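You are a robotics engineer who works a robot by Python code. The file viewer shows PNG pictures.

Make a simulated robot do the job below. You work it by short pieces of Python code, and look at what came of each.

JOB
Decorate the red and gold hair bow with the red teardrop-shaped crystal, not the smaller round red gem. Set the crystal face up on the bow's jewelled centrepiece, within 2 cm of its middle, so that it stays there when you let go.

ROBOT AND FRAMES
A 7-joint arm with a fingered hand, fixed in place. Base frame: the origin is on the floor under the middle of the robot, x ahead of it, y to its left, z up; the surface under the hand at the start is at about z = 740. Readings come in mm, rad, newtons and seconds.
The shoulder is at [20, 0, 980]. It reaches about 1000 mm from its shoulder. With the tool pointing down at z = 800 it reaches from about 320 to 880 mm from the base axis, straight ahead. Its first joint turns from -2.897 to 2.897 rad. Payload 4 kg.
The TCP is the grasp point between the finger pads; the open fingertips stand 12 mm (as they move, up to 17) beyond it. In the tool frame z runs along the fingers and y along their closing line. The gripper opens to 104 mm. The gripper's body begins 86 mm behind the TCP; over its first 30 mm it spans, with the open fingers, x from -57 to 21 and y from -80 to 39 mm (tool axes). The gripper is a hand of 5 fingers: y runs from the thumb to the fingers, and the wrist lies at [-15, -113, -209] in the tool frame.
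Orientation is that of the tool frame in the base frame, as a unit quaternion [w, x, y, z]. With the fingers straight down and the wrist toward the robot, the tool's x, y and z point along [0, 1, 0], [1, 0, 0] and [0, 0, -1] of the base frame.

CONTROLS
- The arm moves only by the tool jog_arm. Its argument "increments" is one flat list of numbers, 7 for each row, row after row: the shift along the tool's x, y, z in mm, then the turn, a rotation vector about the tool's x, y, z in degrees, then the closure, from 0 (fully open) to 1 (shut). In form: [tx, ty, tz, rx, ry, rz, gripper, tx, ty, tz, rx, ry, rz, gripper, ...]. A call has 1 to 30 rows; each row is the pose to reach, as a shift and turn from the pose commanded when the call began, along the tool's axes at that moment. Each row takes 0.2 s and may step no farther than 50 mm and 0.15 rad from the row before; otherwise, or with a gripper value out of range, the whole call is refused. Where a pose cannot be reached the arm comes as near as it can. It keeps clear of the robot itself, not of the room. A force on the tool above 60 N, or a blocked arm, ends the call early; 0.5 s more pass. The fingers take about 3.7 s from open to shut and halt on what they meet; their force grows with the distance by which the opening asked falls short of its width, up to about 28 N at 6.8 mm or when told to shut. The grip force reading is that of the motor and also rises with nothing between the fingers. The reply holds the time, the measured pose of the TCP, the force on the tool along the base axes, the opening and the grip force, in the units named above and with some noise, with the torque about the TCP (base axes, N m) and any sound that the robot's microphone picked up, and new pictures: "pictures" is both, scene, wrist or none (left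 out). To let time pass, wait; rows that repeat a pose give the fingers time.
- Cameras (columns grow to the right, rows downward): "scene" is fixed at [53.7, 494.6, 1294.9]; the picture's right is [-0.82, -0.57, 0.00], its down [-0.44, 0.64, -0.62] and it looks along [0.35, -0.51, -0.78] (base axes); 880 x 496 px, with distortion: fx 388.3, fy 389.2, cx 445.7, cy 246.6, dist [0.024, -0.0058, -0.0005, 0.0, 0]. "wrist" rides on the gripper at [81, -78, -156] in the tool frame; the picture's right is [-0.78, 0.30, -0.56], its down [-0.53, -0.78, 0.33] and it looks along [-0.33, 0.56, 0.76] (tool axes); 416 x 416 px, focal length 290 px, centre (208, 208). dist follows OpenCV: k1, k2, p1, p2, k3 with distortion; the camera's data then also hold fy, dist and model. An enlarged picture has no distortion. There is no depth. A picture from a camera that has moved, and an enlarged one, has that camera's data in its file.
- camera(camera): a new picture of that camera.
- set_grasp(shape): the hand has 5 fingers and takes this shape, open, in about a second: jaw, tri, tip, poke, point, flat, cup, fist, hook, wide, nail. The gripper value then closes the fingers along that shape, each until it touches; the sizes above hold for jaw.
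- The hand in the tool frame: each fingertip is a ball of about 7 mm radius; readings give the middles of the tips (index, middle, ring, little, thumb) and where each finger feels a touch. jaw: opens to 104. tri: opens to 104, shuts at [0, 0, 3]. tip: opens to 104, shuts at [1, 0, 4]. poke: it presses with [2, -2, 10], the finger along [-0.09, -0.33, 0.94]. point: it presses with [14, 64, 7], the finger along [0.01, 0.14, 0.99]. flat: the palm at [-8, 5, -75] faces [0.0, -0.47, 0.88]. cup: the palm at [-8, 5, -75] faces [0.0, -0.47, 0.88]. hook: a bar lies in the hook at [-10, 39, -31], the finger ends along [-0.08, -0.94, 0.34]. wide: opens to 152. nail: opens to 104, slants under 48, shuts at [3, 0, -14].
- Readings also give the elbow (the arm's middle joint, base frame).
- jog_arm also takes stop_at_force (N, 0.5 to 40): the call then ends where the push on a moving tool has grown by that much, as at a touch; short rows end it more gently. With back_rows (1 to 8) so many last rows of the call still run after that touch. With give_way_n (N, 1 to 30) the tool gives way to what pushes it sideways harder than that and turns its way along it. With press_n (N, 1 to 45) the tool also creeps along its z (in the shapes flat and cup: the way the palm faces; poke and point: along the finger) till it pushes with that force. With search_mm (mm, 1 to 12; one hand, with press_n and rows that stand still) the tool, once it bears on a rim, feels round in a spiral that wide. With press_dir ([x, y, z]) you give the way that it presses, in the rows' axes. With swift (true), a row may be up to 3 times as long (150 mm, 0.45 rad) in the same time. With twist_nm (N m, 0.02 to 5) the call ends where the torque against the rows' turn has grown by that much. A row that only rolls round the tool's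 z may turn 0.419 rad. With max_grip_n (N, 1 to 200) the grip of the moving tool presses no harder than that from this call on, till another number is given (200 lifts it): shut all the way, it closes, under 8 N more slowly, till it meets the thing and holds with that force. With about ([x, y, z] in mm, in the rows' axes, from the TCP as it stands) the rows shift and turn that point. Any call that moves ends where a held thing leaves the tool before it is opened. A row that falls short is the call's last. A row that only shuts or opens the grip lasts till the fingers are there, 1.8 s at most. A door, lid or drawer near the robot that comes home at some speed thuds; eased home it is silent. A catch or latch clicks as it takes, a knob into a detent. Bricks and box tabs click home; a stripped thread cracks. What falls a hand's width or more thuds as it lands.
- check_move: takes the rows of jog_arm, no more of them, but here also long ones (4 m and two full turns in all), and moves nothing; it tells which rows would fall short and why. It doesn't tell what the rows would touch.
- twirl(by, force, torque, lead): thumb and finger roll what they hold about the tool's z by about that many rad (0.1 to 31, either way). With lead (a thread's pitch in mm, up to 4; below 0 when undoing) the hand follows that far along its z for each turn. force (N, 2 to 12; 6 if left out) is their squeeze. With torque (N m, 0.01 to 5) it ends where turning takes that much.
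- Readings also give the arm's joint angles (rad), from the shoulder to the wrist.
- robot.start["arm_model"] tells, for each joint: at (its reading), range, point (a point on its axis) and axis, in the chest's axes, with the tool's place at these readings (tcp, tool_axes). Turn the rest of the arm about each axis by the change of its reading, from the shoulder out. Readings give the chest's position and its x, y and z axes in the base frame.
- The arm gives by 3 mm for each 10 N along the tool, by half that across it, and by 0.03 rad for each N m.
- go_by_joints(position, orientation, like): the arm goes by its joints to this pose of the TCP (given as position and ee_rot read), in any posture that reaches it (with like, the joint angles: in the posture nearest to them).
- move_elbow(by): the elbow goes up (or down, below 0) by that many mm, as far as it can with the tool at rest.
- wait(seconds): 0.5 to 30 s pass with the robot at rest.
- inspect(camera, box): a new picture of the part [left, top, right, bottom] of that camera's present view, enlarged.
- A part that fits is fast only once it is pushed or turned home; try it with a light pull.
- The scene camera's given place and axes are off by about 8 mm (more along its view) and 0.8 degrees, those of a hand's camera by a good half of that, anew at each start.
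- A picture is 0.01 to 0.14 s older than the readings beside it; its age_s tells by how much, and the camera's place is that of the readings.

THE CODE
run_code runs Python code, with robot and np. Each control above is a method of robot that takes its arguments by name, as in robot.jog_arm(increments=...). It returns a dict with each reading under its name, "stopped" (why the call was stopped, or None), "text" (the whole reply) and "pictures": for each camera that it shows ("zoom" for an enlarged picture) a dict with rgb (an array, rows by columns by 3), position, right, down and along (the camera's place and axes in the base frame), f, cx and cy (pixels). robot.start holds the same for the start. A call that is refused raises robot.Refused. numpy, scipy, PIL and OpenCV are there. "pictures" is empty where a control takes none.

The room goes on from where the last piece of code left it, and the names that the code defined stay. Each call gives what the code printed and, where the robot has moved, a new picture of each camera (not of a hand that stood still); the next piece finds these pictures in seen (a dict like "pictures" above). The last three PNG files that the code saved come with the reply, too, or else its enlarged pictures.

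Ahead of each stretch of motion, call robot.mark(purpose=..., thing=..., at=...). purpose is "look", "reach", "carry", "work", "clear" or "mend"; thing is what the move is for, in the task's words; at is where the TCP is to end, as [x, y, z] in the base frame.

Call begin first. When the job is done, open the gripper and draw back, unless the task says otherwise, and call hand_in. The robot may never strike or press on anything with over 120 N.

Request:
begin()

```text
The code runs in /workdir/runs/start0.
t: 0.0
position: [443.1, 255.7, 962.7]
ee_rot: [0.0, 0.707, 0.707, 0.001]
force: [-0.4, 0.8, 0.3]
wrist_torque: [-0.01, 0.01, 0.01]
finger_gap: 103.4
finger_force: 0.0
shape: jaw
fingertips: [[5.8, 57.7, 2.9], [-11.1, 59.0, 3.9], [-27.3, 59.4, 0.0], [-43.5, 56.9, -19.0], [-0.3, -59.2, 1.7]]
joint angles: [-1.541, 0.262, -1.002, 1.92, -0.262, 0.552, 0.803]
elbow: [23.7, 98.0, 1345.7]
chest position: [0.5, -0.9, 979.9]
chest axes: [[1.0, 0.0, 0.0], [0.0, 1.0, 0.0], [0.0, 0.0, 1.0]]
at 0 s; pictures: scene, wrist
```

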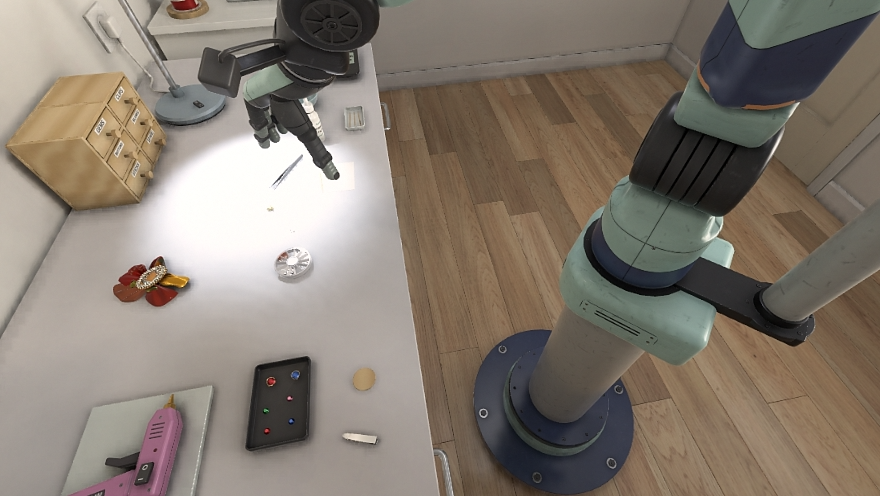

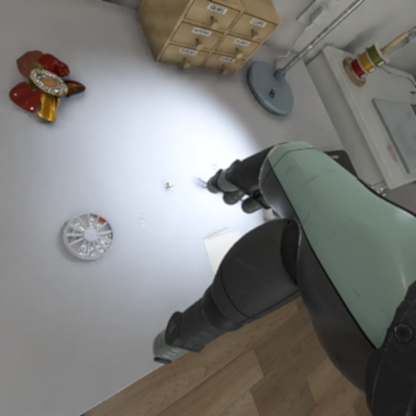

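```python
from PIL import Image
import json
def zoom(cam, box, name):
    r = robot.inspect(camera=cam, box=box)
    p = r['pictures']['zoom']
    Image.fromarray(p['rgb']).save(name)
    print(name, {k:(v if k!='rgb' else v.shape) for k,v in p.items()})
    return p
z1 = zoom('scene',[230,345,340,460],'tray.png')
z2 = zoom('scene',[100,235,200,325],'bow.png')
z3 = zoom('scene',[240,130,380,300],'mid.png')
print(robot.start.keys())
for c,p in robot.start['pictures'].items():
    print(c,{k:(v if k!='rgb' else v.shape) for k,v in p.items()})
print(robot.start['arm_model'])
```

```text
tray.png {'position': array([  53.7,  494.6, 1294.9]), 'right': array([-0.8232, -0.5678,  0.    ]), 'down': array([-0.4442,  0.6441, -0.6228]), 'along': array([ 0.3536, -0.5127, -0.7824]), 'f': 1695.4, 'cx': 1136.2, 'cy': -425.7, 'age_s': 0.106, 'rgb': (497, 880, 3)}
bow.png {'position': array([  53.7,  494.6, 1294.9]), 'right': array([-0.8232, -0.5678,  0.    ]), 'down': array([-0.4442,  0.6441, -0.6228]), 'along': array([ 0.3536, -0.5127, -0.7824]), 'f': 2169.9, 'cx': 2071.7, 'cy': 63.7, 'age_s': 0.106, 'rgb': (497, 880, 3)}
mid.png {'position': array([  53.7,  494.6, 1294.9]), 'right': array([-0.8232, -0.5678,  0.    ]), 'down': array([-0.4442,  0.6441, -0.6228]), 'along': array([ 0.3536, -0.5127, -0.7824]), 'f': 1141.8, 'cx': 836.6, 'cy': 340.7, 'age_s': 0.106, 'rgb': (497, 880, 3)}
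dict_keys(['stopped', 'text', 't', 'position', 'ee_rot', 'force', 'wrist_torque', 'finger_gap', 'finger_force', 'shape', 'fingertips', 'joint angles', 'elbow', 'chest position', 'chest axes', 'pictures', 'arm_model'])
scene {'position': array([  53.7,  494.6, 1294.9]), 'right': array([-0.8232, -0.5678,  0.    ]), 'down': array([-0.4442,  0.6441, -0.6228]), 'along': array([ 0.3536, -0.5127, -0.7824]), 'f': 388.3, 'cx': 445.7, 'cy': 246.6, 'fy': 389.2, 'dist': array([ 0.024 , -0.0058, -0.0005,  0.    ,  0.    ]), 'model': 'radial', 'age_s': 0.106, 'rgb': (496, 880, 3)}
wrist {'position': array([ 364.1,  337.4, 1117.7]), 'right': array([ 0.2959, -0.7763,  0.5566]), 'down': array([-0.7774, -0.5343, -0.3319]), 'along': array([ 0.5551, -0.3345, -0.7616]), 'f': 289.5, 'cx': 208.0, 'cy': 208.0, 'age_s': 0.019, 'rgb': (416, 416, 3)}
{'at': [-1.54113, 0.26197, -1.00199, 1.92021, -0.26128, 0.55083, 0.80285], 'range': [[-2.86234, 2.86234], [-1.46608, 2.05949], [-2.56563, 2.56563], [0.03491, 2.6529], [-2.86234, 2.86234], [-2.00713, 2.00713], [-3.00197, 3.00197]], 'point': [[20.0, 0.0, -190.0], [20.0, 0.0, 0.0], [20.9, 29.5, 110.1], [22.9, 98.4, 367.0], [120.6, 144.1, 310.9], [328.1, 241.4, 191.6], [370.3, 241.4, 135.7]], 'axis': [[0.0, 0.0, -1.0], [-0.9996, 0.0297, 0.0], [0.0077, 0.2588, 0.9659], [-0.5142, 0.8295, -0.2182], [0.8032, 0.3765, -0.4617], [-0.5744, 0.6947, -0.4329], [0.6019, 0.0, -0.7986]], 'slides': [False, False, False, False, False, False, False], 'tcp': [441.6, 256.4, -17.6], 'tool_axes': [[0.0, 1.0, 0.0], [1.0, 0.0, 0.0], [0.0, 0.0, -1.0]]}
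at 0 s; pictures: tray.png, bow.png, mid.png
```

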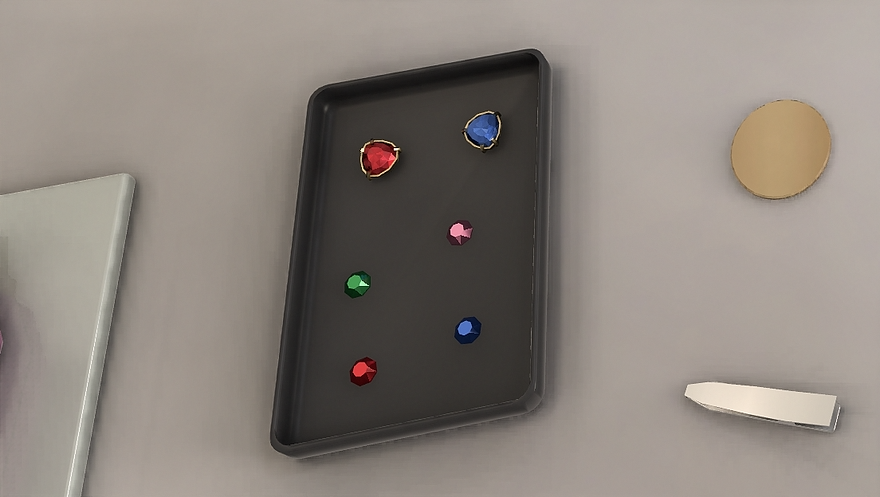

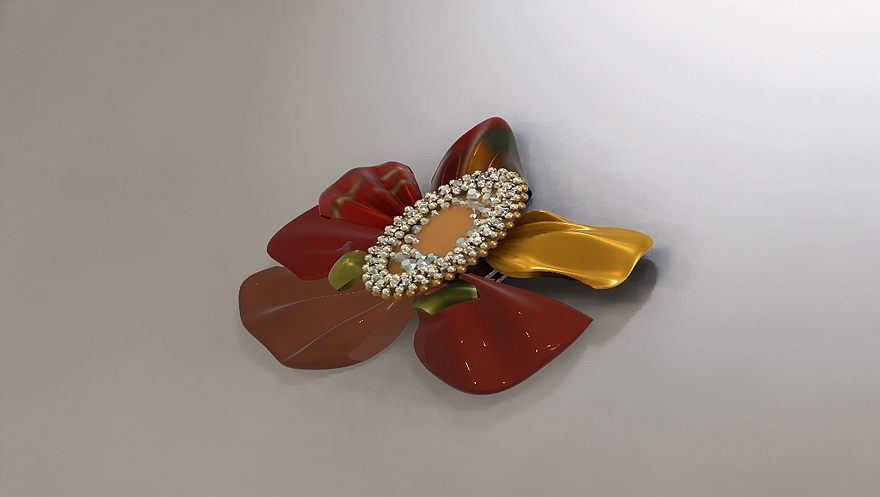

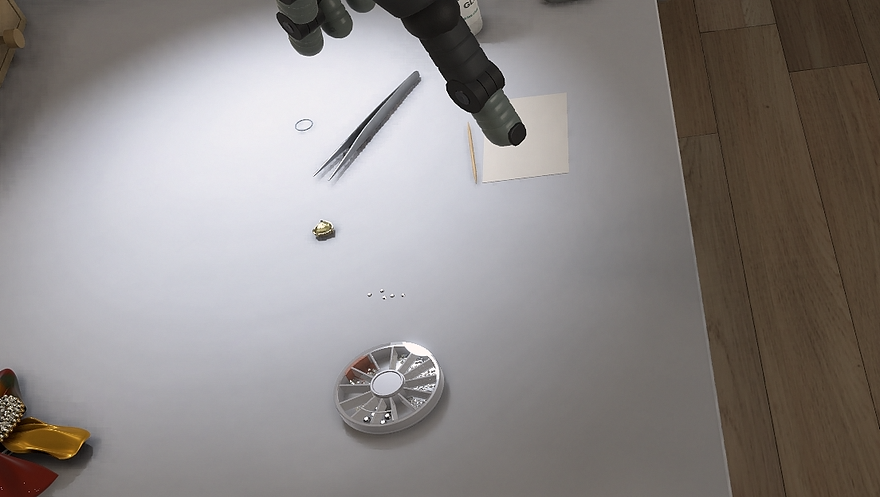

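```python
z4 = zoom('scene',[255,368,290,396],'gem.png')
z5 = zoom('wrist',[5,40,95,130],'bow_w.png')
z6 = zoom('scene',[128,258,178,298],'bow_s.png')
def ray(p,u,v):
    x=(u-p['cx'])/p['f']; y=(v-p['cy'])/p.get('fy',p['f'])
    if 'dist' in p:
        import cv2
        K=np.array([[p['f'],0,p['cx']],[0,p['fy'],p['cy']],[0,0,1]])
        x,y=cv2.undistortPoints(np.array([[[u,v]]],float),K,np.array(p['dist']))[0,0]
    d=np.array(p['right'])*x+np.array(p['down'])*y+np.array(p['along'])
    return np.array(p['position'],float), d/np.linalg.norm(d)
def onz(p,u,v,z):
    o,d=ray(p,u,v); return o+d*(z-o[2])/d[2]
def tri(*rs):
    A=np.zeros((3,3));b=np.zeros(3)
    for o,d in rs:
        M=np.eye(3)-np.outer(d,d);A+=M;b+=M@o
    x=np.linalg.solve(A,b)
    return x,[np.linalg.norm(np.cross(x-o,d)) for o,d in rs]
def proj(p,X):
    d=np.array(X,float)-p['position']
    return np.array([p['cx']+p['f']*(d@p['right'])/(d@p['along']),p['cy']+p.get('fy',p['f'])*(d@p['down'])/(d@p['along'])])
np.set_printoptions(precision=2,suppress=True)
print('gem',onz(z1,379,158,746))
for uv in [(312,88),(545,48),(545,405),(272,452)]: print('tray',onz(z1,*uv,750))
print('others',[onz(z1,*uv,745) for uv in [(483,130),(460,232),(357,284)]])
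print('bow',onz(z2,445,232,760))
w0=robot.start['pictures']['wrist']; s0=robot.start['pictures']['scene']
print(tri(ray(z2,445,232),ray(w0,48,82)))
print(tri(ray(z3,386,383),ray(w0,91,234)))
print(tri(ray(z3,322,229),ray(w0,168,185)))
```

```text
gem.png {'position': array([  53.7,  494.6, 1294.9]), 'right': array([-0.8232, -0.5678,  0.    ]), 'down': array([-0.4442,  0.6441, -0.6228]), 'along': array([ 0.3536, -0.5127, -0.7824]), 'f': 6203.5, 'cx': 3188.3, 'cy': -1895.9, 'age_s': 0.106, 'rgb': (497, 880, 3)}
bow_w.png {'position': array([ 364.1,  337.4, 1117.7]), 'right': array([ 0.2959, -0.7763,  0.5566]), 'down': array([-0.7774, -0.5343, -0.3319]), 'along': array([ 0.5551, -0.3345, -0.7616]), 'f': 1338.3, 'cx': 938.3, 'cy': 776.5, 'age_s': 0.019, 'rgb': (416, 416, 3)}
bow_s.png {'position': array([  53.7,  494.6, 1294.9]), 'right': array([-0.8232, -0.5678,  0.    ]), 'down': array([-0.4442,  0.6441, -0.6228]), 'along': array([ 0.3536, -0.5127, -0.7824]), 'f': 4887.7, 'cx': 4081.4, 'cy': -142.8, 'age_s': 0.106, 'rgb': (497, 880, 3)}
gem [366.65 474.03 746.  ]
tray [401.14 471.31 750.  ]
tray [347.99 417.83 750.  ]
tray [265.64 495.04 750.  ]
tray [321.63 548.94 750.  ]
others [array([346.43, 448.43, 745.  ]), array([327.36, 475.07, 745.  ]), array([341.54, 504.03, 745.  ])]
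bow [656.58 470.72 760.  ]
(array([653.98, 468.39, 756.89]), [np.float64(4.668383822871055), np.float64(4.668383822871066)])
(array([495.95, 315.04, 755.01]), [np.float64(2.5372927212862866), np.float64(2.5372927212862515)])
(array([613.63, 259.35, 767.63]), [np.float64(1.9945770234672002), np.float64(1.9945770234672509)])
at 0 s; pictures: gem.png, bow_w.png, bow_s.png
```

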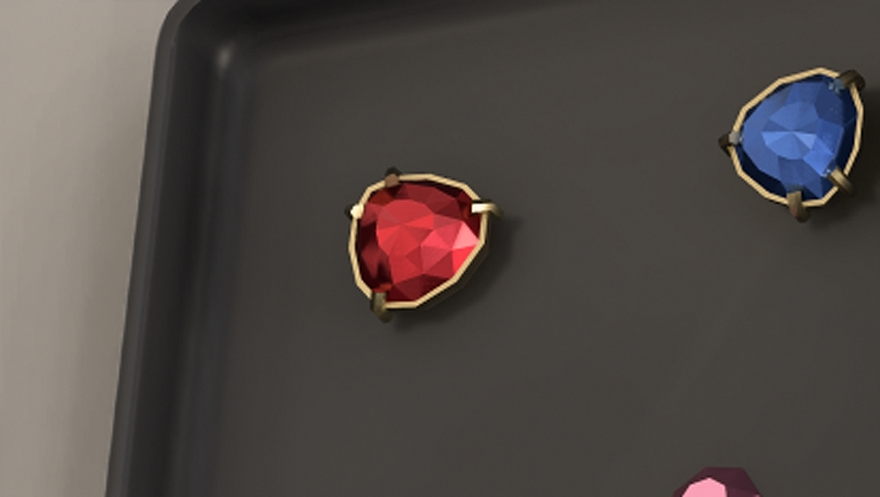

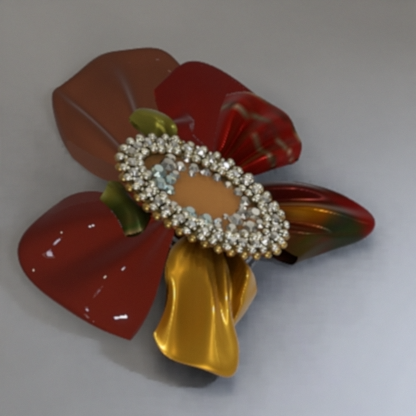

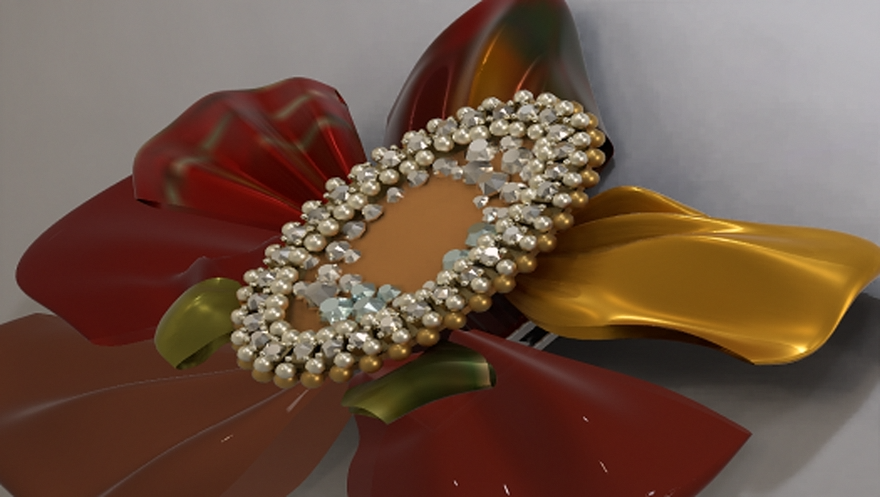

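```python
import cv2
def ortho(p,c,half,z,name=None,n=800,grid=10):
    # top view: right=+x, up=+y
    xs=np.linspace(c[0]-half,c[0]+half,n); ys=np.linspace(c[1]+half,c[1]-half,n)
    X,Y=np.meshgrid(xs,ys); D=np.stack([X,Y,np.full_like(X,z)],-1)-p['position']
    a=D@p['along']
    u=p['cx']+p['f']*(D@p['right'])/a; v=p['cy']+p['f']*(D@p['down'])/a
    im=cv2.remap(p['rgb'],u.astype('f4'),v.astype('f4'),cv2.INTER_CUBIC)
    ov=im.copy()
    for g in np.arange(np.ceil(xs[0]/grid)*grid,xs[-1],grid):
        k=int(round((g-xs[0])/(2*half)*(n-1))); cv2.line(ov,(k,0),(k,n),(0,255,255),1); cv2.putText(im,str(int(g)),(k+2,12),0,0.4,(0,255,255),1);cv2.putText(ov,str(int(g)),(k+2,12),0,0.4,(0,255,255),1)
    for g in np.arange(np.ceil(ys[-1]/grid)*grid,ys[0],grid):
        k=int(round((ys[0]-g)/(2*half)*(n-1))); cv2.line(ov,(0,k),(n,k),(0,255,255),1); cv2.putText(im,str(int(g)),(2,k-2),0,0.4,(0,255,255),1);cv2.putText(ov,str(int(g)),(2,k-2),0,0.4,(0,255,255),1)
    im=cv2.addWeighted(im,0.7,ov,0.3,0)
    if name: Image.fromarray(im).save(name)
    return im
zt=robot.inspect(camera='scene',box=[245,350,320,420])['pictures']['zoom']
ortho(zt,(360,472),50,746,'o1.png')
ortho(z4,(366.6,474),15,746,'o2.png',grid=5)
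ortho(z2,(656,470),70,760,'o3.png');
```

```text
at 0 s; pictures: o1.png, o2.png, o3.png
```

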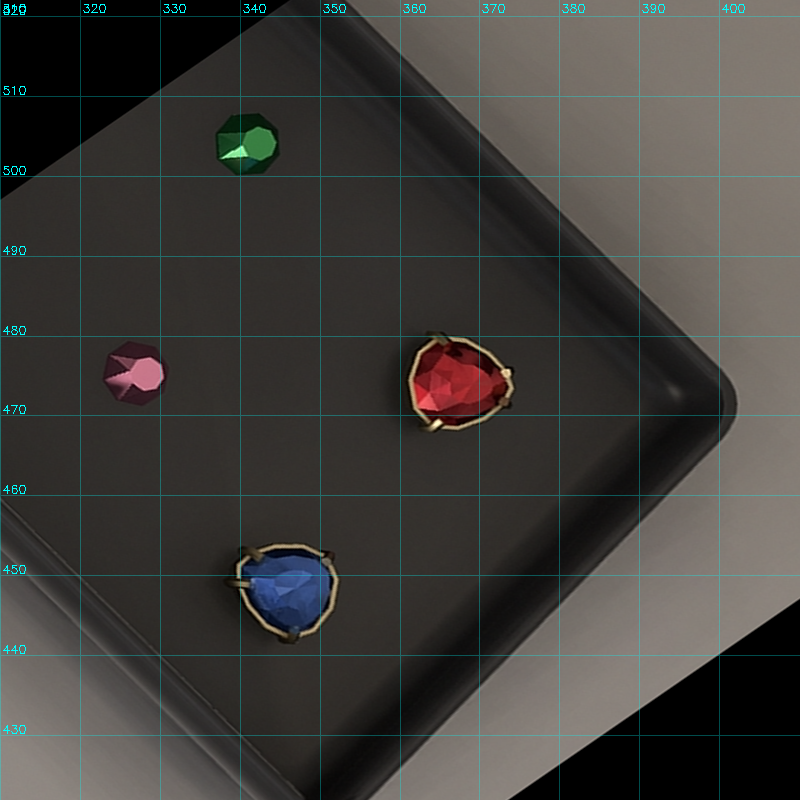

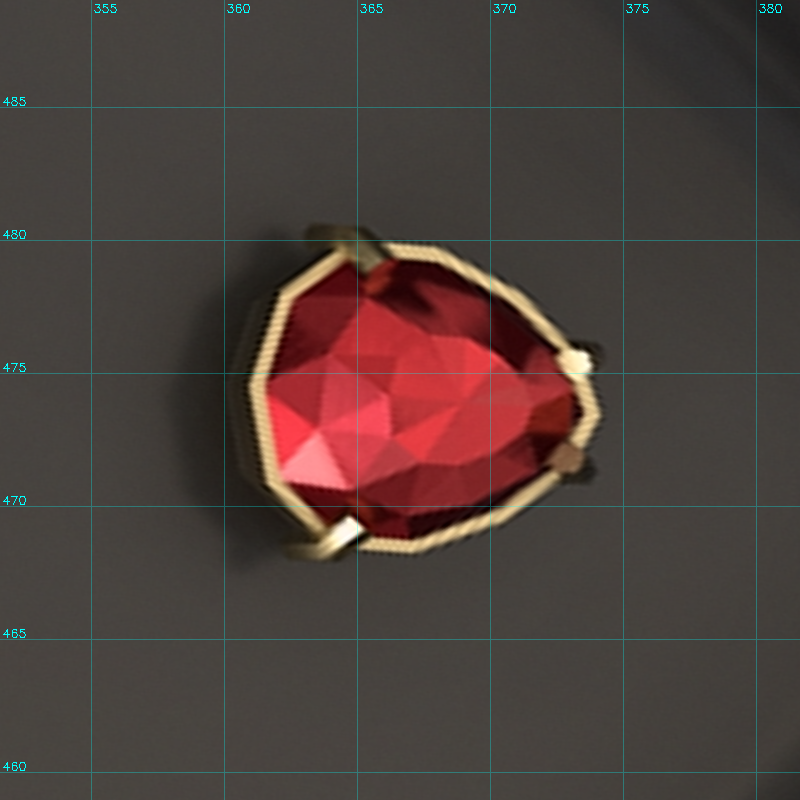

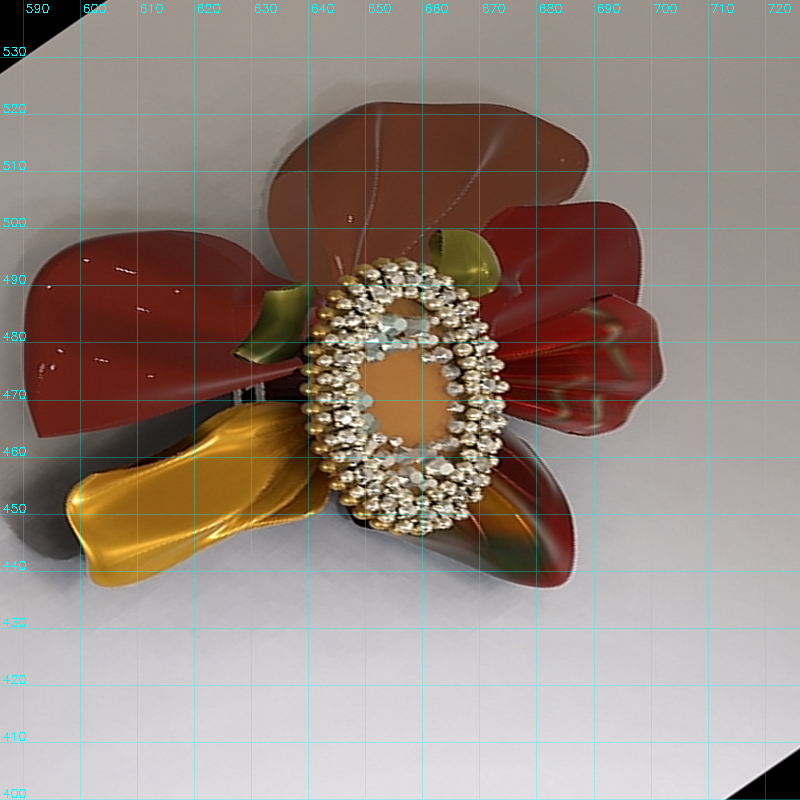

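```python
from scipy.spatial.transform import Rotation as Ro
def Rq(q): return Ro.from_quat([q[1],q[2],q[3],q[0]]).as_matrix()
def Raz(a):
    a=np.radians(a); y=np.array([np.cos(a),np.sin(a),0]); z=np.array([0,0,-1.]); return np.stack([np.cross(y,z),y,z],1)
cmdP=np.array(robot.start['position'],float); cmdR=Raz(0); cmdG=0.0
def rows_for(poses):
    out=[]
    for P,R,g in poses:
        out+=list(cmdR.T@(np.array(P)-cmdP))+list(np.degrees(Ro.from_matrix(cmdR.T@R).as_rotvec()))+[float(g)]
    return [float(x) for x in out]
for az2 in (107,90,70):
    r=robot.check_move(increments=rows_for([((367,474,800),Raz(107),0.8),((367,474,745),Raz(107),0.8),((367,474,800),Raz(107),0.8),((655,470,800),Raz(az2),0.8),((655,470,760),Raz(az2),0.8)]))
    print(az2,r['text'])
zh=zoom('scene',[230,90,360,195],'hand.png')
for t in robot.start['fingertips']:
    print(proj(zh,cmdP+cmdR@np.array(t)),proj(w0,cmdP+cmdR@np.array(t)))
```

```text
107 would fall short: row 4, 5 (row 4: joint 4 at its end (1 is at the shoulder); short by 14.0 mm and 0.0 rad; no clear posture reaches the last pose from here; it does with the tool turned by [0.454, -0.244, 0.0] rad about the base axes)
fingertips at the last pose, as now bent (base frame): [[631.0, 524.0, 757.0], [647.0, 530.0, 756.0], [663.0, 535.0, 760.0], [678.0, 538.0, 779.0], [671.0, 414.0, 758.0]]
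90 every row is in reach
fingertips at the last pose, as now bent (base frame): [[648.0, 529.0, 757.0], [665.0, 530.0, 756.0], [682.0, 530.0, 760.0], [697.0, 528.0, 779.0], [654.0, 412.0, 758.0]]
70 every row is in reach
fingertips at the last pose, as now bent (base frame): [[668.0, 527.0, 757.0], [684.0, 522.0, 756.0], [700.0, 517.0, 760.0], [713.0, 510.0, 779.0], [633.0, 415.0, 758.0]]
hand.png {'position': array([  53.7,  494.6, 1294.9]), 'right': array([-0.82, -0.57,  0.  ]), 'down': array([-0.44,  0.64, -0.62]), 'along': array([ 0.35, -0.51, -0.78]), 'f': 1849.7, 'cx': 1153.1, 'cy': 740.2, 'age_s': 0.106, 'rgb': (497, 880, 3)}
[345.43 260.32] [223.01 190.61]
[388.67 232.49] [238.93 201.72]
[425.66 193.97] [257.18 210.62]
[453.79 115.09] [288.87 216.37]
[650.61 397.37] [175.51 355.59]
at 0 s; pictures: scene, wrist, hand.png
```

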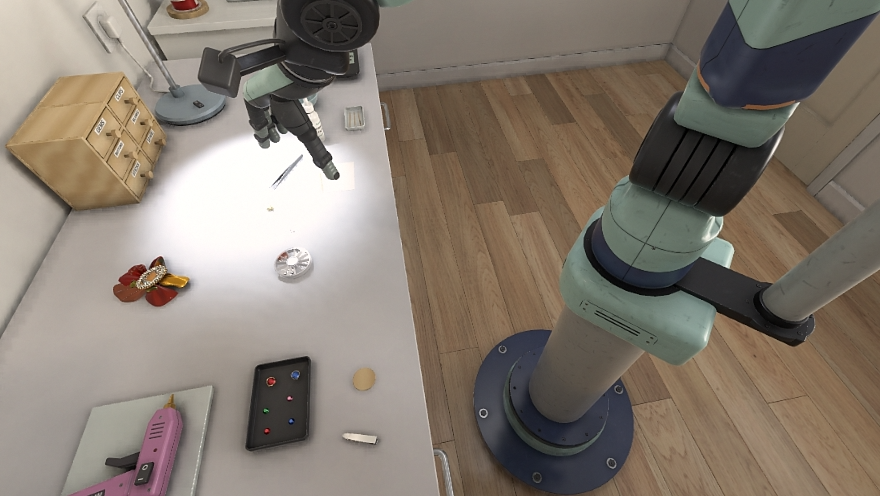

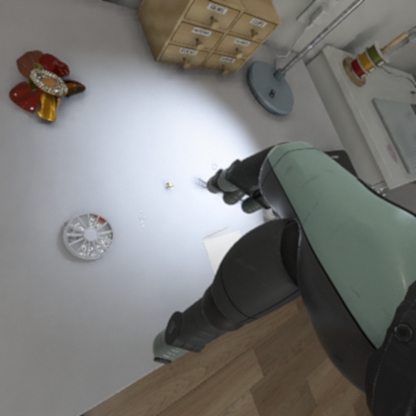

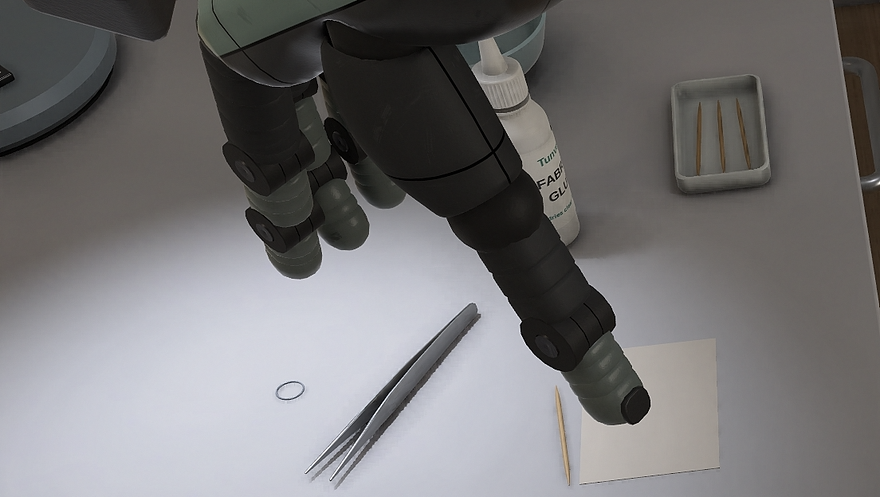

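```python
from scipy.spatial.transform import Slerp
def show(r):
    print({k:r[k] for k in r if k not in('pictures','text','chest position','chest axes','elbow')})
def run(poses,**kw):
    global cmdP,cmdR,cmdG
    r=robot.jog_arm(increments=rows_for(poses),**kw)
    if r['stopped']:
        cmdP=np.array(r['position'],float); cmdR=poses[-1][1]; cmdG=poses[-1][2]
    else:
        cmdP,cmdR,cmdG=np.array(poses[-1][0],float),poses[-1][1],poses[-1][2]
    print(r['text'])
    return r
def ease(t): return t*t*(3-2*t)
def path(P,R,g,n,via=None):
    sl=Slerp([0,1],Ro.from_matrix([cmdR,R])); out=[]
    ctrl=[cmdP]+[np.array(v,float) for v in (via or [])]+[np.array(P,float)]
    for i in range(1,n+1):
        s=ease(i/n); c=list(ctrl)
        while len(c)>1: c=[a+(b-a)*s for a,b in zip(c,c[1:])]
        out.append((c[0],sl(s).as_matrix(),cmdG+(g-cmdG)*i/n))
    return out
robot.mark(purpose='reach',thing='red teardrop-shaped crystal',at=[361,470,745])
r=robot.set_grasp(shape='nail'); print(r['text'])
r=run(path((361,470,800),Raz(107),0.79,20,via=[(365,460,900)]))
```

```text
t: 0.9
position: [443.1, 255.7, 962.7]
ee_rot: [0.0, 0.707, 0.707, 0.001]
force: [0.0, 0.0, -0.2]
wrist_torque: [0.0, -0.04, 0.0]
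finger_gap: 103.0
finger_force: 0.0
shape: nail
fingertips: [[1.6, 57.3, 3.6], [-9.0, -4.1, -42.4], [-24.7, -7.4, -49.7], [-36.6, -8.5, -55.1], [-0.3, -59.2, 1.7]]
joint angles: [-1.541, 0.262, -1.002, 1.92, -0.262, 0.552, 0.803]
elbow: [23.7, 98.0, 1345.7]
chest position: [0.5, -0.9, 979.9]
chest axes: [[1.0, 0.0, 0.0], [0.0, 1.0, 0.0], [0.0, 0.0, 1.0]]
t: 5.5
position: [359.1, 470.6, 798.3]
ee_rot: [0.0, -0.146, 0.989, 0.0]
force: [-0.1, -0.7, 0.6]
wrist_torque: [-0.01, 0.01, 0.03]
finger_gap: 19.7
finger_force: 0.2
shape: nail
fingertips: [[2.2, 15.2, -14.1], [-9.1, -4.5, -48.1], [-24.9, -7.2, -55.4], [-35.8, -8.1, -63.1], [2.7, -15.8, -16.2]]
joint angles: [-0.337, 0.819, 0.613, 1.588, 0.276, 0.56, -1.358]
elbow: [280.1, 91.5, 1240.0]
joints allow a turn about the tool's z of: [4.189, -2.443]
chest position: [0.5, -0.9, 979.9]
chest axes: [[1.0, 0.0, 0.0], [0.0, 1.0, 0.0], [0.0, 0.0, 1.0]]
at 6 s; pictures: scene, wrist
```

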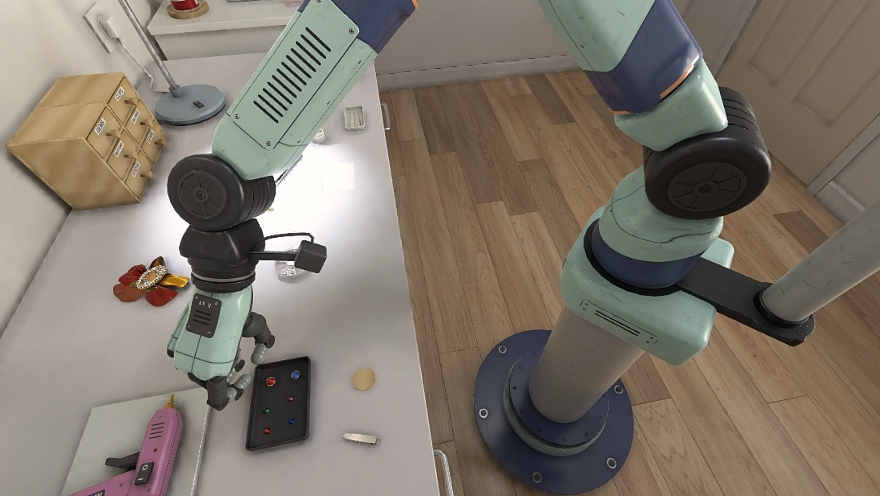

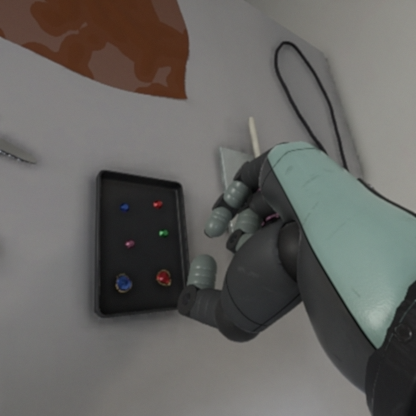

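```python
rh1=r
w1=zoom('wrist',[90,170,250,330],'w1.png')
w1b=zoom('wrist',[145,210,235,300],'w1b.png')
s1=zoom('scene',[200,330,320,420],'s1.png')
Image.fromarray(w1['rgb']).resize((832,832),Image.LANCZOS).save('w1.png')
Image.fromarray(w1b['rgb']).resize((832,832),Image.LANCZOS).save('w1b.png')
P=np.array(r['position']);R=Rq(r['ee_rot'])
for i in (0,4):
    X=P+R@np.array(r['fingertips'][i]); print(X,proj(s1,X),2*proj(w1b,X))
```

```text
w1.png {'position': array([304.8, 373. , 955.4]), 'right': array([0.66, 0.51, 0.56]), 'down': array([ 0.74, -0.59, -0.33]), 'along': array([ 0.16,  0.63, -0.76]), 'f': 752.8, 'cx': 306.8, 'cy': 98.8, 'age_s': 0.036, 'rgb': (416, 416, 3)}
w1b.png {'position': array([304.8, 373. , 955.4]), 'right': array([0.66, 0.51, 0.56]), 'down': array([ 0.74, -0.59, -0.33]), 'along': array([ 0.16,  0.63, -0.76]), 'f': 1338.3, 'cx': 291.2, 'cy': -9.2, 'age_s': 0.036, 'rgb': (416, 416, 3)}
s1.png {'position': array([  53.7,  494.6, 1294.9]), 'right': array([-0.82, -0.57,  0.  ]), 'down': array([-0.44,  0.64, -0.62]), 'along': array([ 0.35, -0.51, -0.78]), 'f': 2160.1, 'cx': 1464.7, 'cy': -459.3, 'age_s': 0.057, 'rgb': (497, 880, 3)}
[352.6  484.52 812.4 ] [401.7  253.85] [700.07 220.03]
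[361.08 454.69 814.5 ] [479.31 126.48] [579.05 616.45]
at 6 s; pictures: s1.png, w1.png, w1b.png
```

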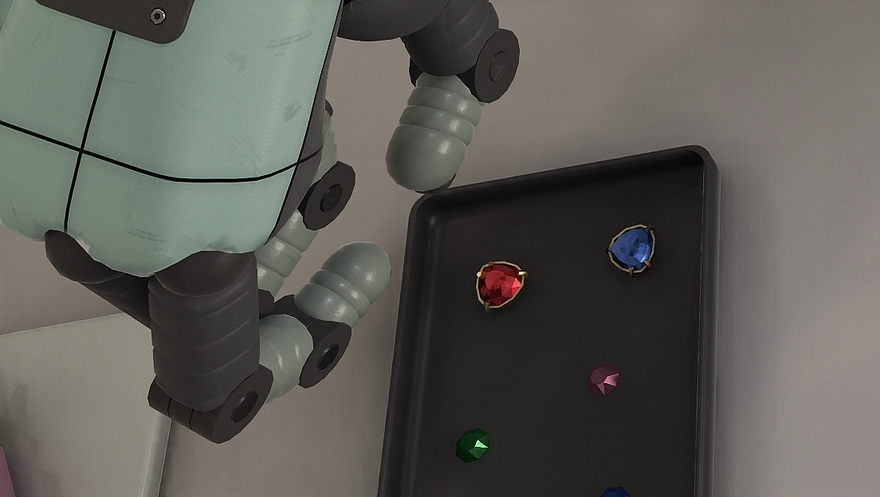

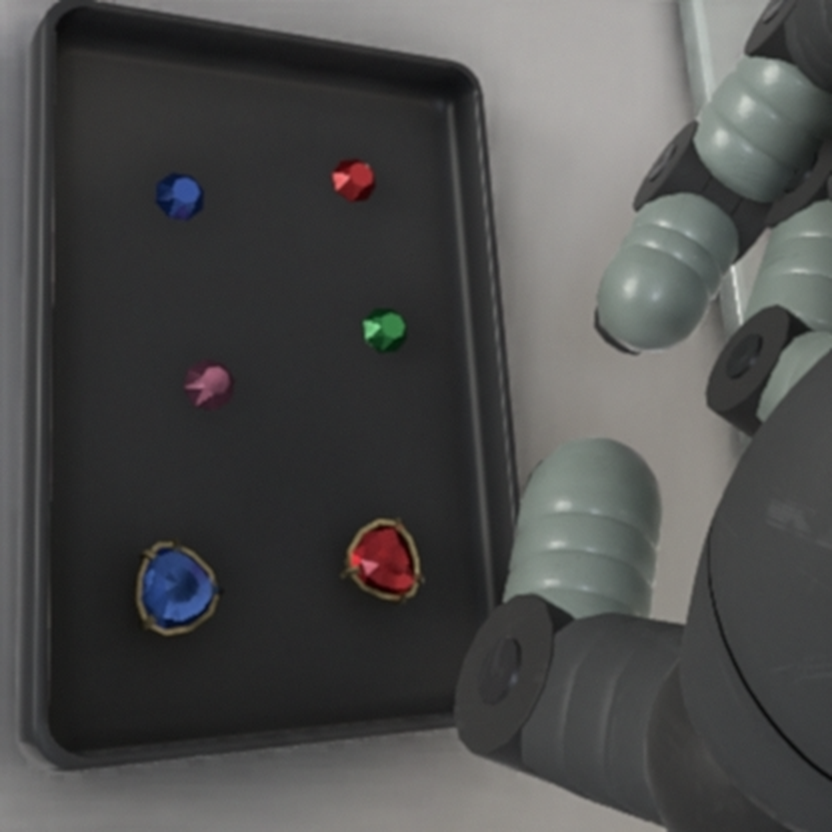

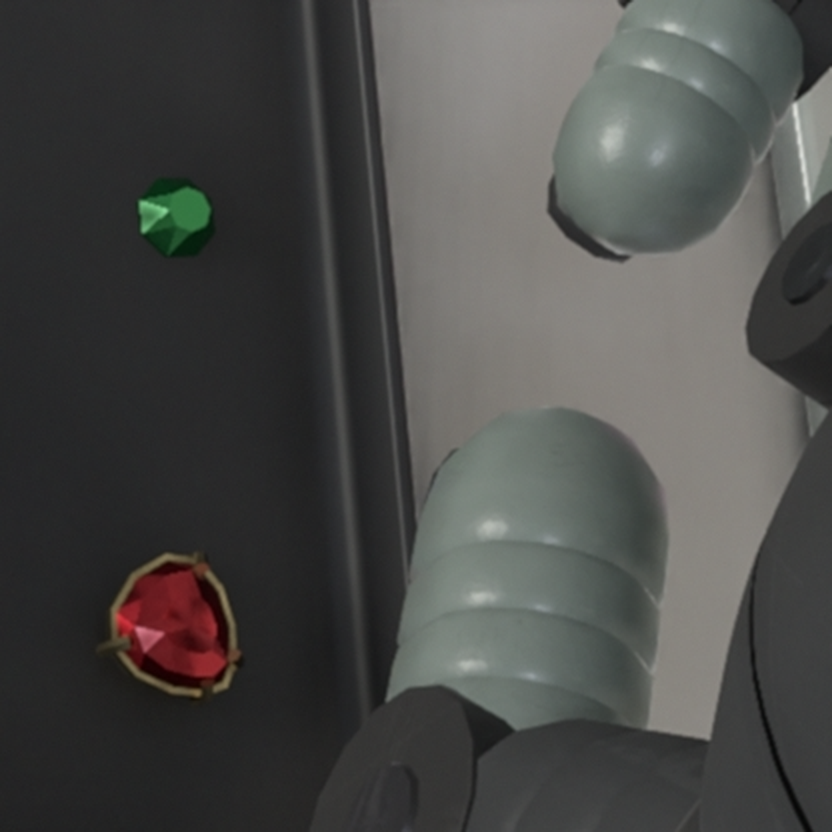

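```python
from scipy.optimize import least_squares
def corr(p,d):
    # d: 6 numbers in camera axes (shift mm, rot rad)
    C=np.stack([p['right'],p['down'],p['along']],1); C2=C@Ro.from_rotvec(d[3:]).as_matrix()
    q=dict(p); q['position']=p['position']+C@d[:3]; q['right'],q['down'],q['along']=C2.T; return q
def tipw(r,i): return np.array(r['position'])+Rq(r['ee_rot'])@np.array(r['fingertips'][i])
obs=[] # name,cam,pic,u,v,sig
def add(n,c,p,u,v,s,k=1): obs.append((n,c,p,(u+.5)/k-.5,(v+.5)/k-.5,s))
for n,a,b in [('pink',(457,231),(219,379)),('green',(355,283),(394,326)),('blue',(465,328),(186,190)),('red',(360,371),(363,175)),('bt',(483,130.5),(177,588)),('rt',(379.5,158.5),(385,560))]:
    add(n,'s',z1,*a,1.2); add(n,'w',w1,*b,1,2)
add('i1','s',s1,358,274,2);add('t1','s',s1,423,154,2)
add('i1','w',w1b,655,158,3,2);add('t1','w',w1b,548,525,3,2)
add('t0','s',zh,618,393,3);add('i0','s',zh,295,252,3);add('m0','s',zh,344,225,3)
add('t0','w',w0,167,350,2)
add('wheel','s',z3,386,383,1.5);add('wheel','w',w0,91,234,1)
add('ring','s',z3,322,229,1.5);add('ring','w',w0,168,185,1)
add('paper','s',z3,482,182,1.5);add('paper','w',w0,203,238,1)
add('bow','s',z6,420,230,8);add('bow','w',z5,205,194,3)
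pri={'i1':(tipw(rh1,0),1.2),'t1':(tipw(rh1,4),1.2),'t0':(tipw(robot.start,4),1.8),'i0':(tipw(robot.start,0),1.8),'m0':(tipw(robot.start,1),1.8)}
def BA(verbose=True):
    names=sorted({o[0] for o in obs}); x0=[0]*12
    for n in names:
        x0+=list(pri[n][0] if n in pri else tri(*[ray(o[2],o[3],o[4]) for o in obs if o[0]==n])[0])
    def res(x):
        d={'s':x[:6],'w':x[6:12]}; L=dict(zip(names,x[12:].reshape(-1,3)))
        e=list(x[:3]/[6,6,9])+list(x[3:6]/0.011)+list(x[6:9]/[3.5,3.5,5])+list(x[9:12]/0.007)
        for n,c,p,u,v,s in obs: e+=list((proj(corr(p,d[c]),L[n])-[u,v])/s)
        for n,(X,s) in pri.items(): e+=list((L[n]-X)/s)
        return np.array(e)
    so=least_squares(res,np.array(x0,float),x_scale='jac'); x=so.x
    sd=np.sqrt(np.diag(np.linalg.inv(so.jac.T@so.jac)))
    L=dict(zip(names,x[12:].reshape(-1,3)))
    if verbose:
        print('cost',so.cost,x[:3],np.degrees(x[3:6]),x[6:9],np.degrees(x[9:12]))
        for n,s in zip(names,sd[12:].reshape(-1,3)): print(n,L[n],s,(L[n]-pri[n][0]) if n in pri else '')
        print([(o[0],o[1],e.round(1).tolist()) for o,e in zip(obs,so.fun[12:12+2*len(obs)].reshape(-1,2))])
    return x[:6],x[6:12],L
ds,dw,L=BA()
a=ortho(corr(z4,ds),L['rt'],15,L['rt'][2],grid=5,n=600); b=ortho(corr(w1b,dw),L['rt'],15,L['rt'][2],grid=5,n=600)
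Image.fromarray(np.hstack([a,b])).save('o1.png')
a=ortho(corr(zt,ds),L['rt'],45,L['rt'][2]+4,grid=10,n=700); b=ortho(corr(w1,dw),L['rt'],45,L['rt'][2]+4,grid=10,n=700)
Image.fromarray(np.hstack([a,b])).save('o2.png')
print('knuckles',tri(ray(corr(s1,ds),501,66),ray(corr(w1,dw),250,333)),tri(ray(corr(s1,ds),328,357),ray(corr(w1,dw),330,82)))
```

```text
cost 12.877331817814682 [ 5.82 -3.68 15.09] [-0.53 -0.1   0.44] [ 3.03  3.27 -3.09] [-0.2   0.11  0.29]
blue [302.68 485.15 742.48] [0.78 1.01 1.58] 
bow [649.11 459.78 758.58] [4.64 1.75 4.4 ] 
bt [343.75 440.39 743.02] [0.74 0.85 1.93] 
green [341.22 495.39 741.98] [0.78 1.03 1.68] 
i0 [501.12 262.84 959.42] [1.53 1.2  1.34] [ 0.31  1.34 -0.47]
i1 [352.33 483.74 813.49] [0.75 0.82 0.92] [-0.28 -0.77  1.09]
m0 [501.8  245.53 957.79] [1.53 1.23 1.35] [-0.31  0.92 -1.08]
paper [588.1  146.87 727.76] [7.85 5.32 9.55] 
pink [326.99 467.04 742.32] [0.72 0.93 1.69] 
red [319.92 511.25 741.82] [0.82 1.1  1.62] 
ring [624.42 247.36 747.51] [8.11 3.34 8.71] 
rt [364.87 465.47 742.64] [0.81 0.93 1.88] 
t0 [381.88 255.91 960.3 ] [1.01 1.01 1.41] [-2.03  0.51 -0.62]
t1 [361.67 457.05 814.29] [0.72 0.75 0.94] [ 0.59  2.36 -0.21]
wheel [495.01 308.79 747.75] [3.27 1.39 4.69] 
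[('pink', 's', [-0.4, -0.1]), ('pink', 'w', [-0.3, -0.0]), ('green', 's', [-0.4, -0.1]), ('green', 'w', [-0.4, -0.0]), ('blue', 's', [0.4, 0.0]), ('blue', 'w', [0.4, 0.0]), ('red', 's', [-0.2, -0.1]), ('red', 'w', [-0.2, -0.0]), ('bt', 's', [0.3, 0.0]), ('bt', 'w', [0.3, 0.0]), ('rt', 's', [-0.4, -0.1]), ('rt', 'w', [-0.3, -0.0]), ('i1', 's', [-0.4, 0.4]), ('t1', 's', [1.4, -0.2]), ('i1', 'w', [-0.4, 0.4]), ('t1', 'w', [0.8, -0.0]), ('t0', 's', [-0.1, 0.1]), ('i0', 's', [0.3, -0.3]), ('m0', 's', [0.1, -0.4]), ('t0', 'w', [0.6, -0.4]), ('wheel', 's', [0.3, -0.1]), ('wheel', 'w', [-0.2, -0.4]), ('ring', 's', [-0.2, 0.1]), ('ring', 'w', [0.2, 0.3]), ('paper', 's', [-0.7, 0.6]), ('paper', 'w', [1.1, 0.9]), ('bow', 's', [0.4, 0.2]), ('bow', 'w', [0.1, -0.4])]
knuckles (array([362.23, 433.48, 817.37]), [np.float64(0.029637617960758235), np.float64(0.02963761796079566)]) (array([341.95, 498.61, 814.68]), [np.float64(0.21407570876811532), np.float64(0.21407570876821383)])
at 6 s; pictures: o1.png, o2.png
```

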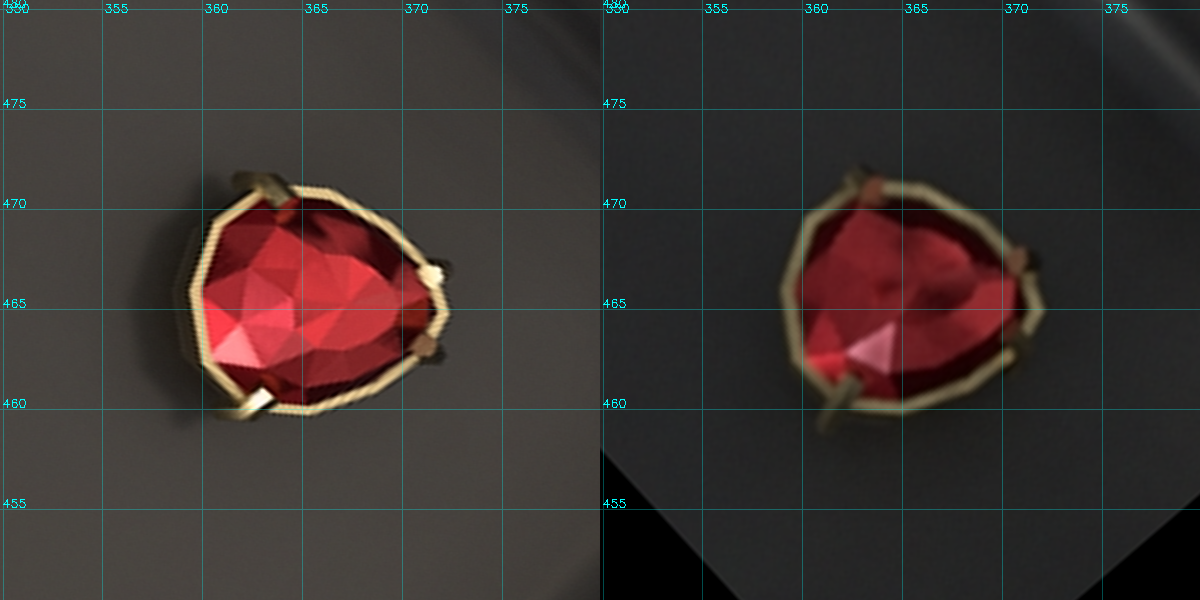

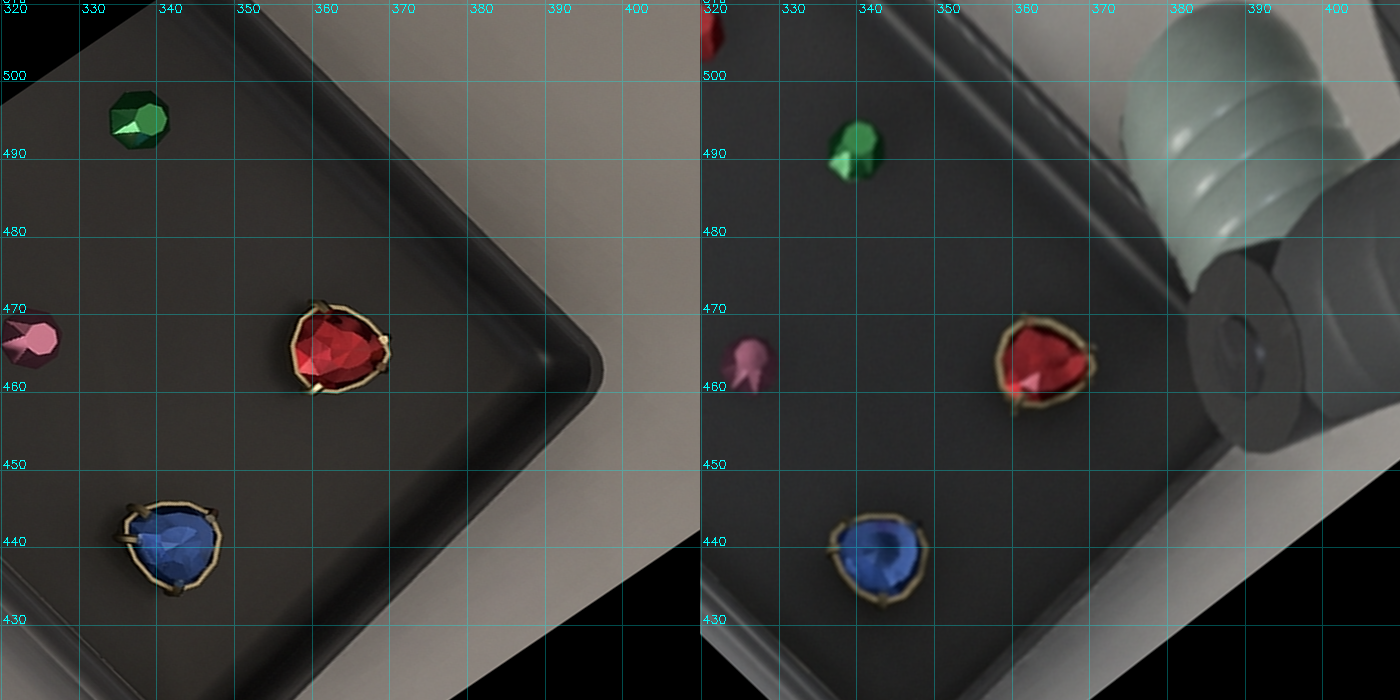

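```python
def zoom2(cam,box,name):
    p=robot.inspect(camera=cam, box=box)['pictures']['zoom']
    im=Image.fromarray(p['rgb']); im.resize((im.width*2,im.height*2),Image.LANCZOS).save(name); return p
sf=zoom2('scene',[205,325,290,412],'a.png')
wf=zoom2('wrist',[195,170,265,240],'b.png')
wt=zoom2('wrist',[165,248,245,328],'c.png')
```

```text
at 6 s; pictures: a.png, b.png, c.png
```

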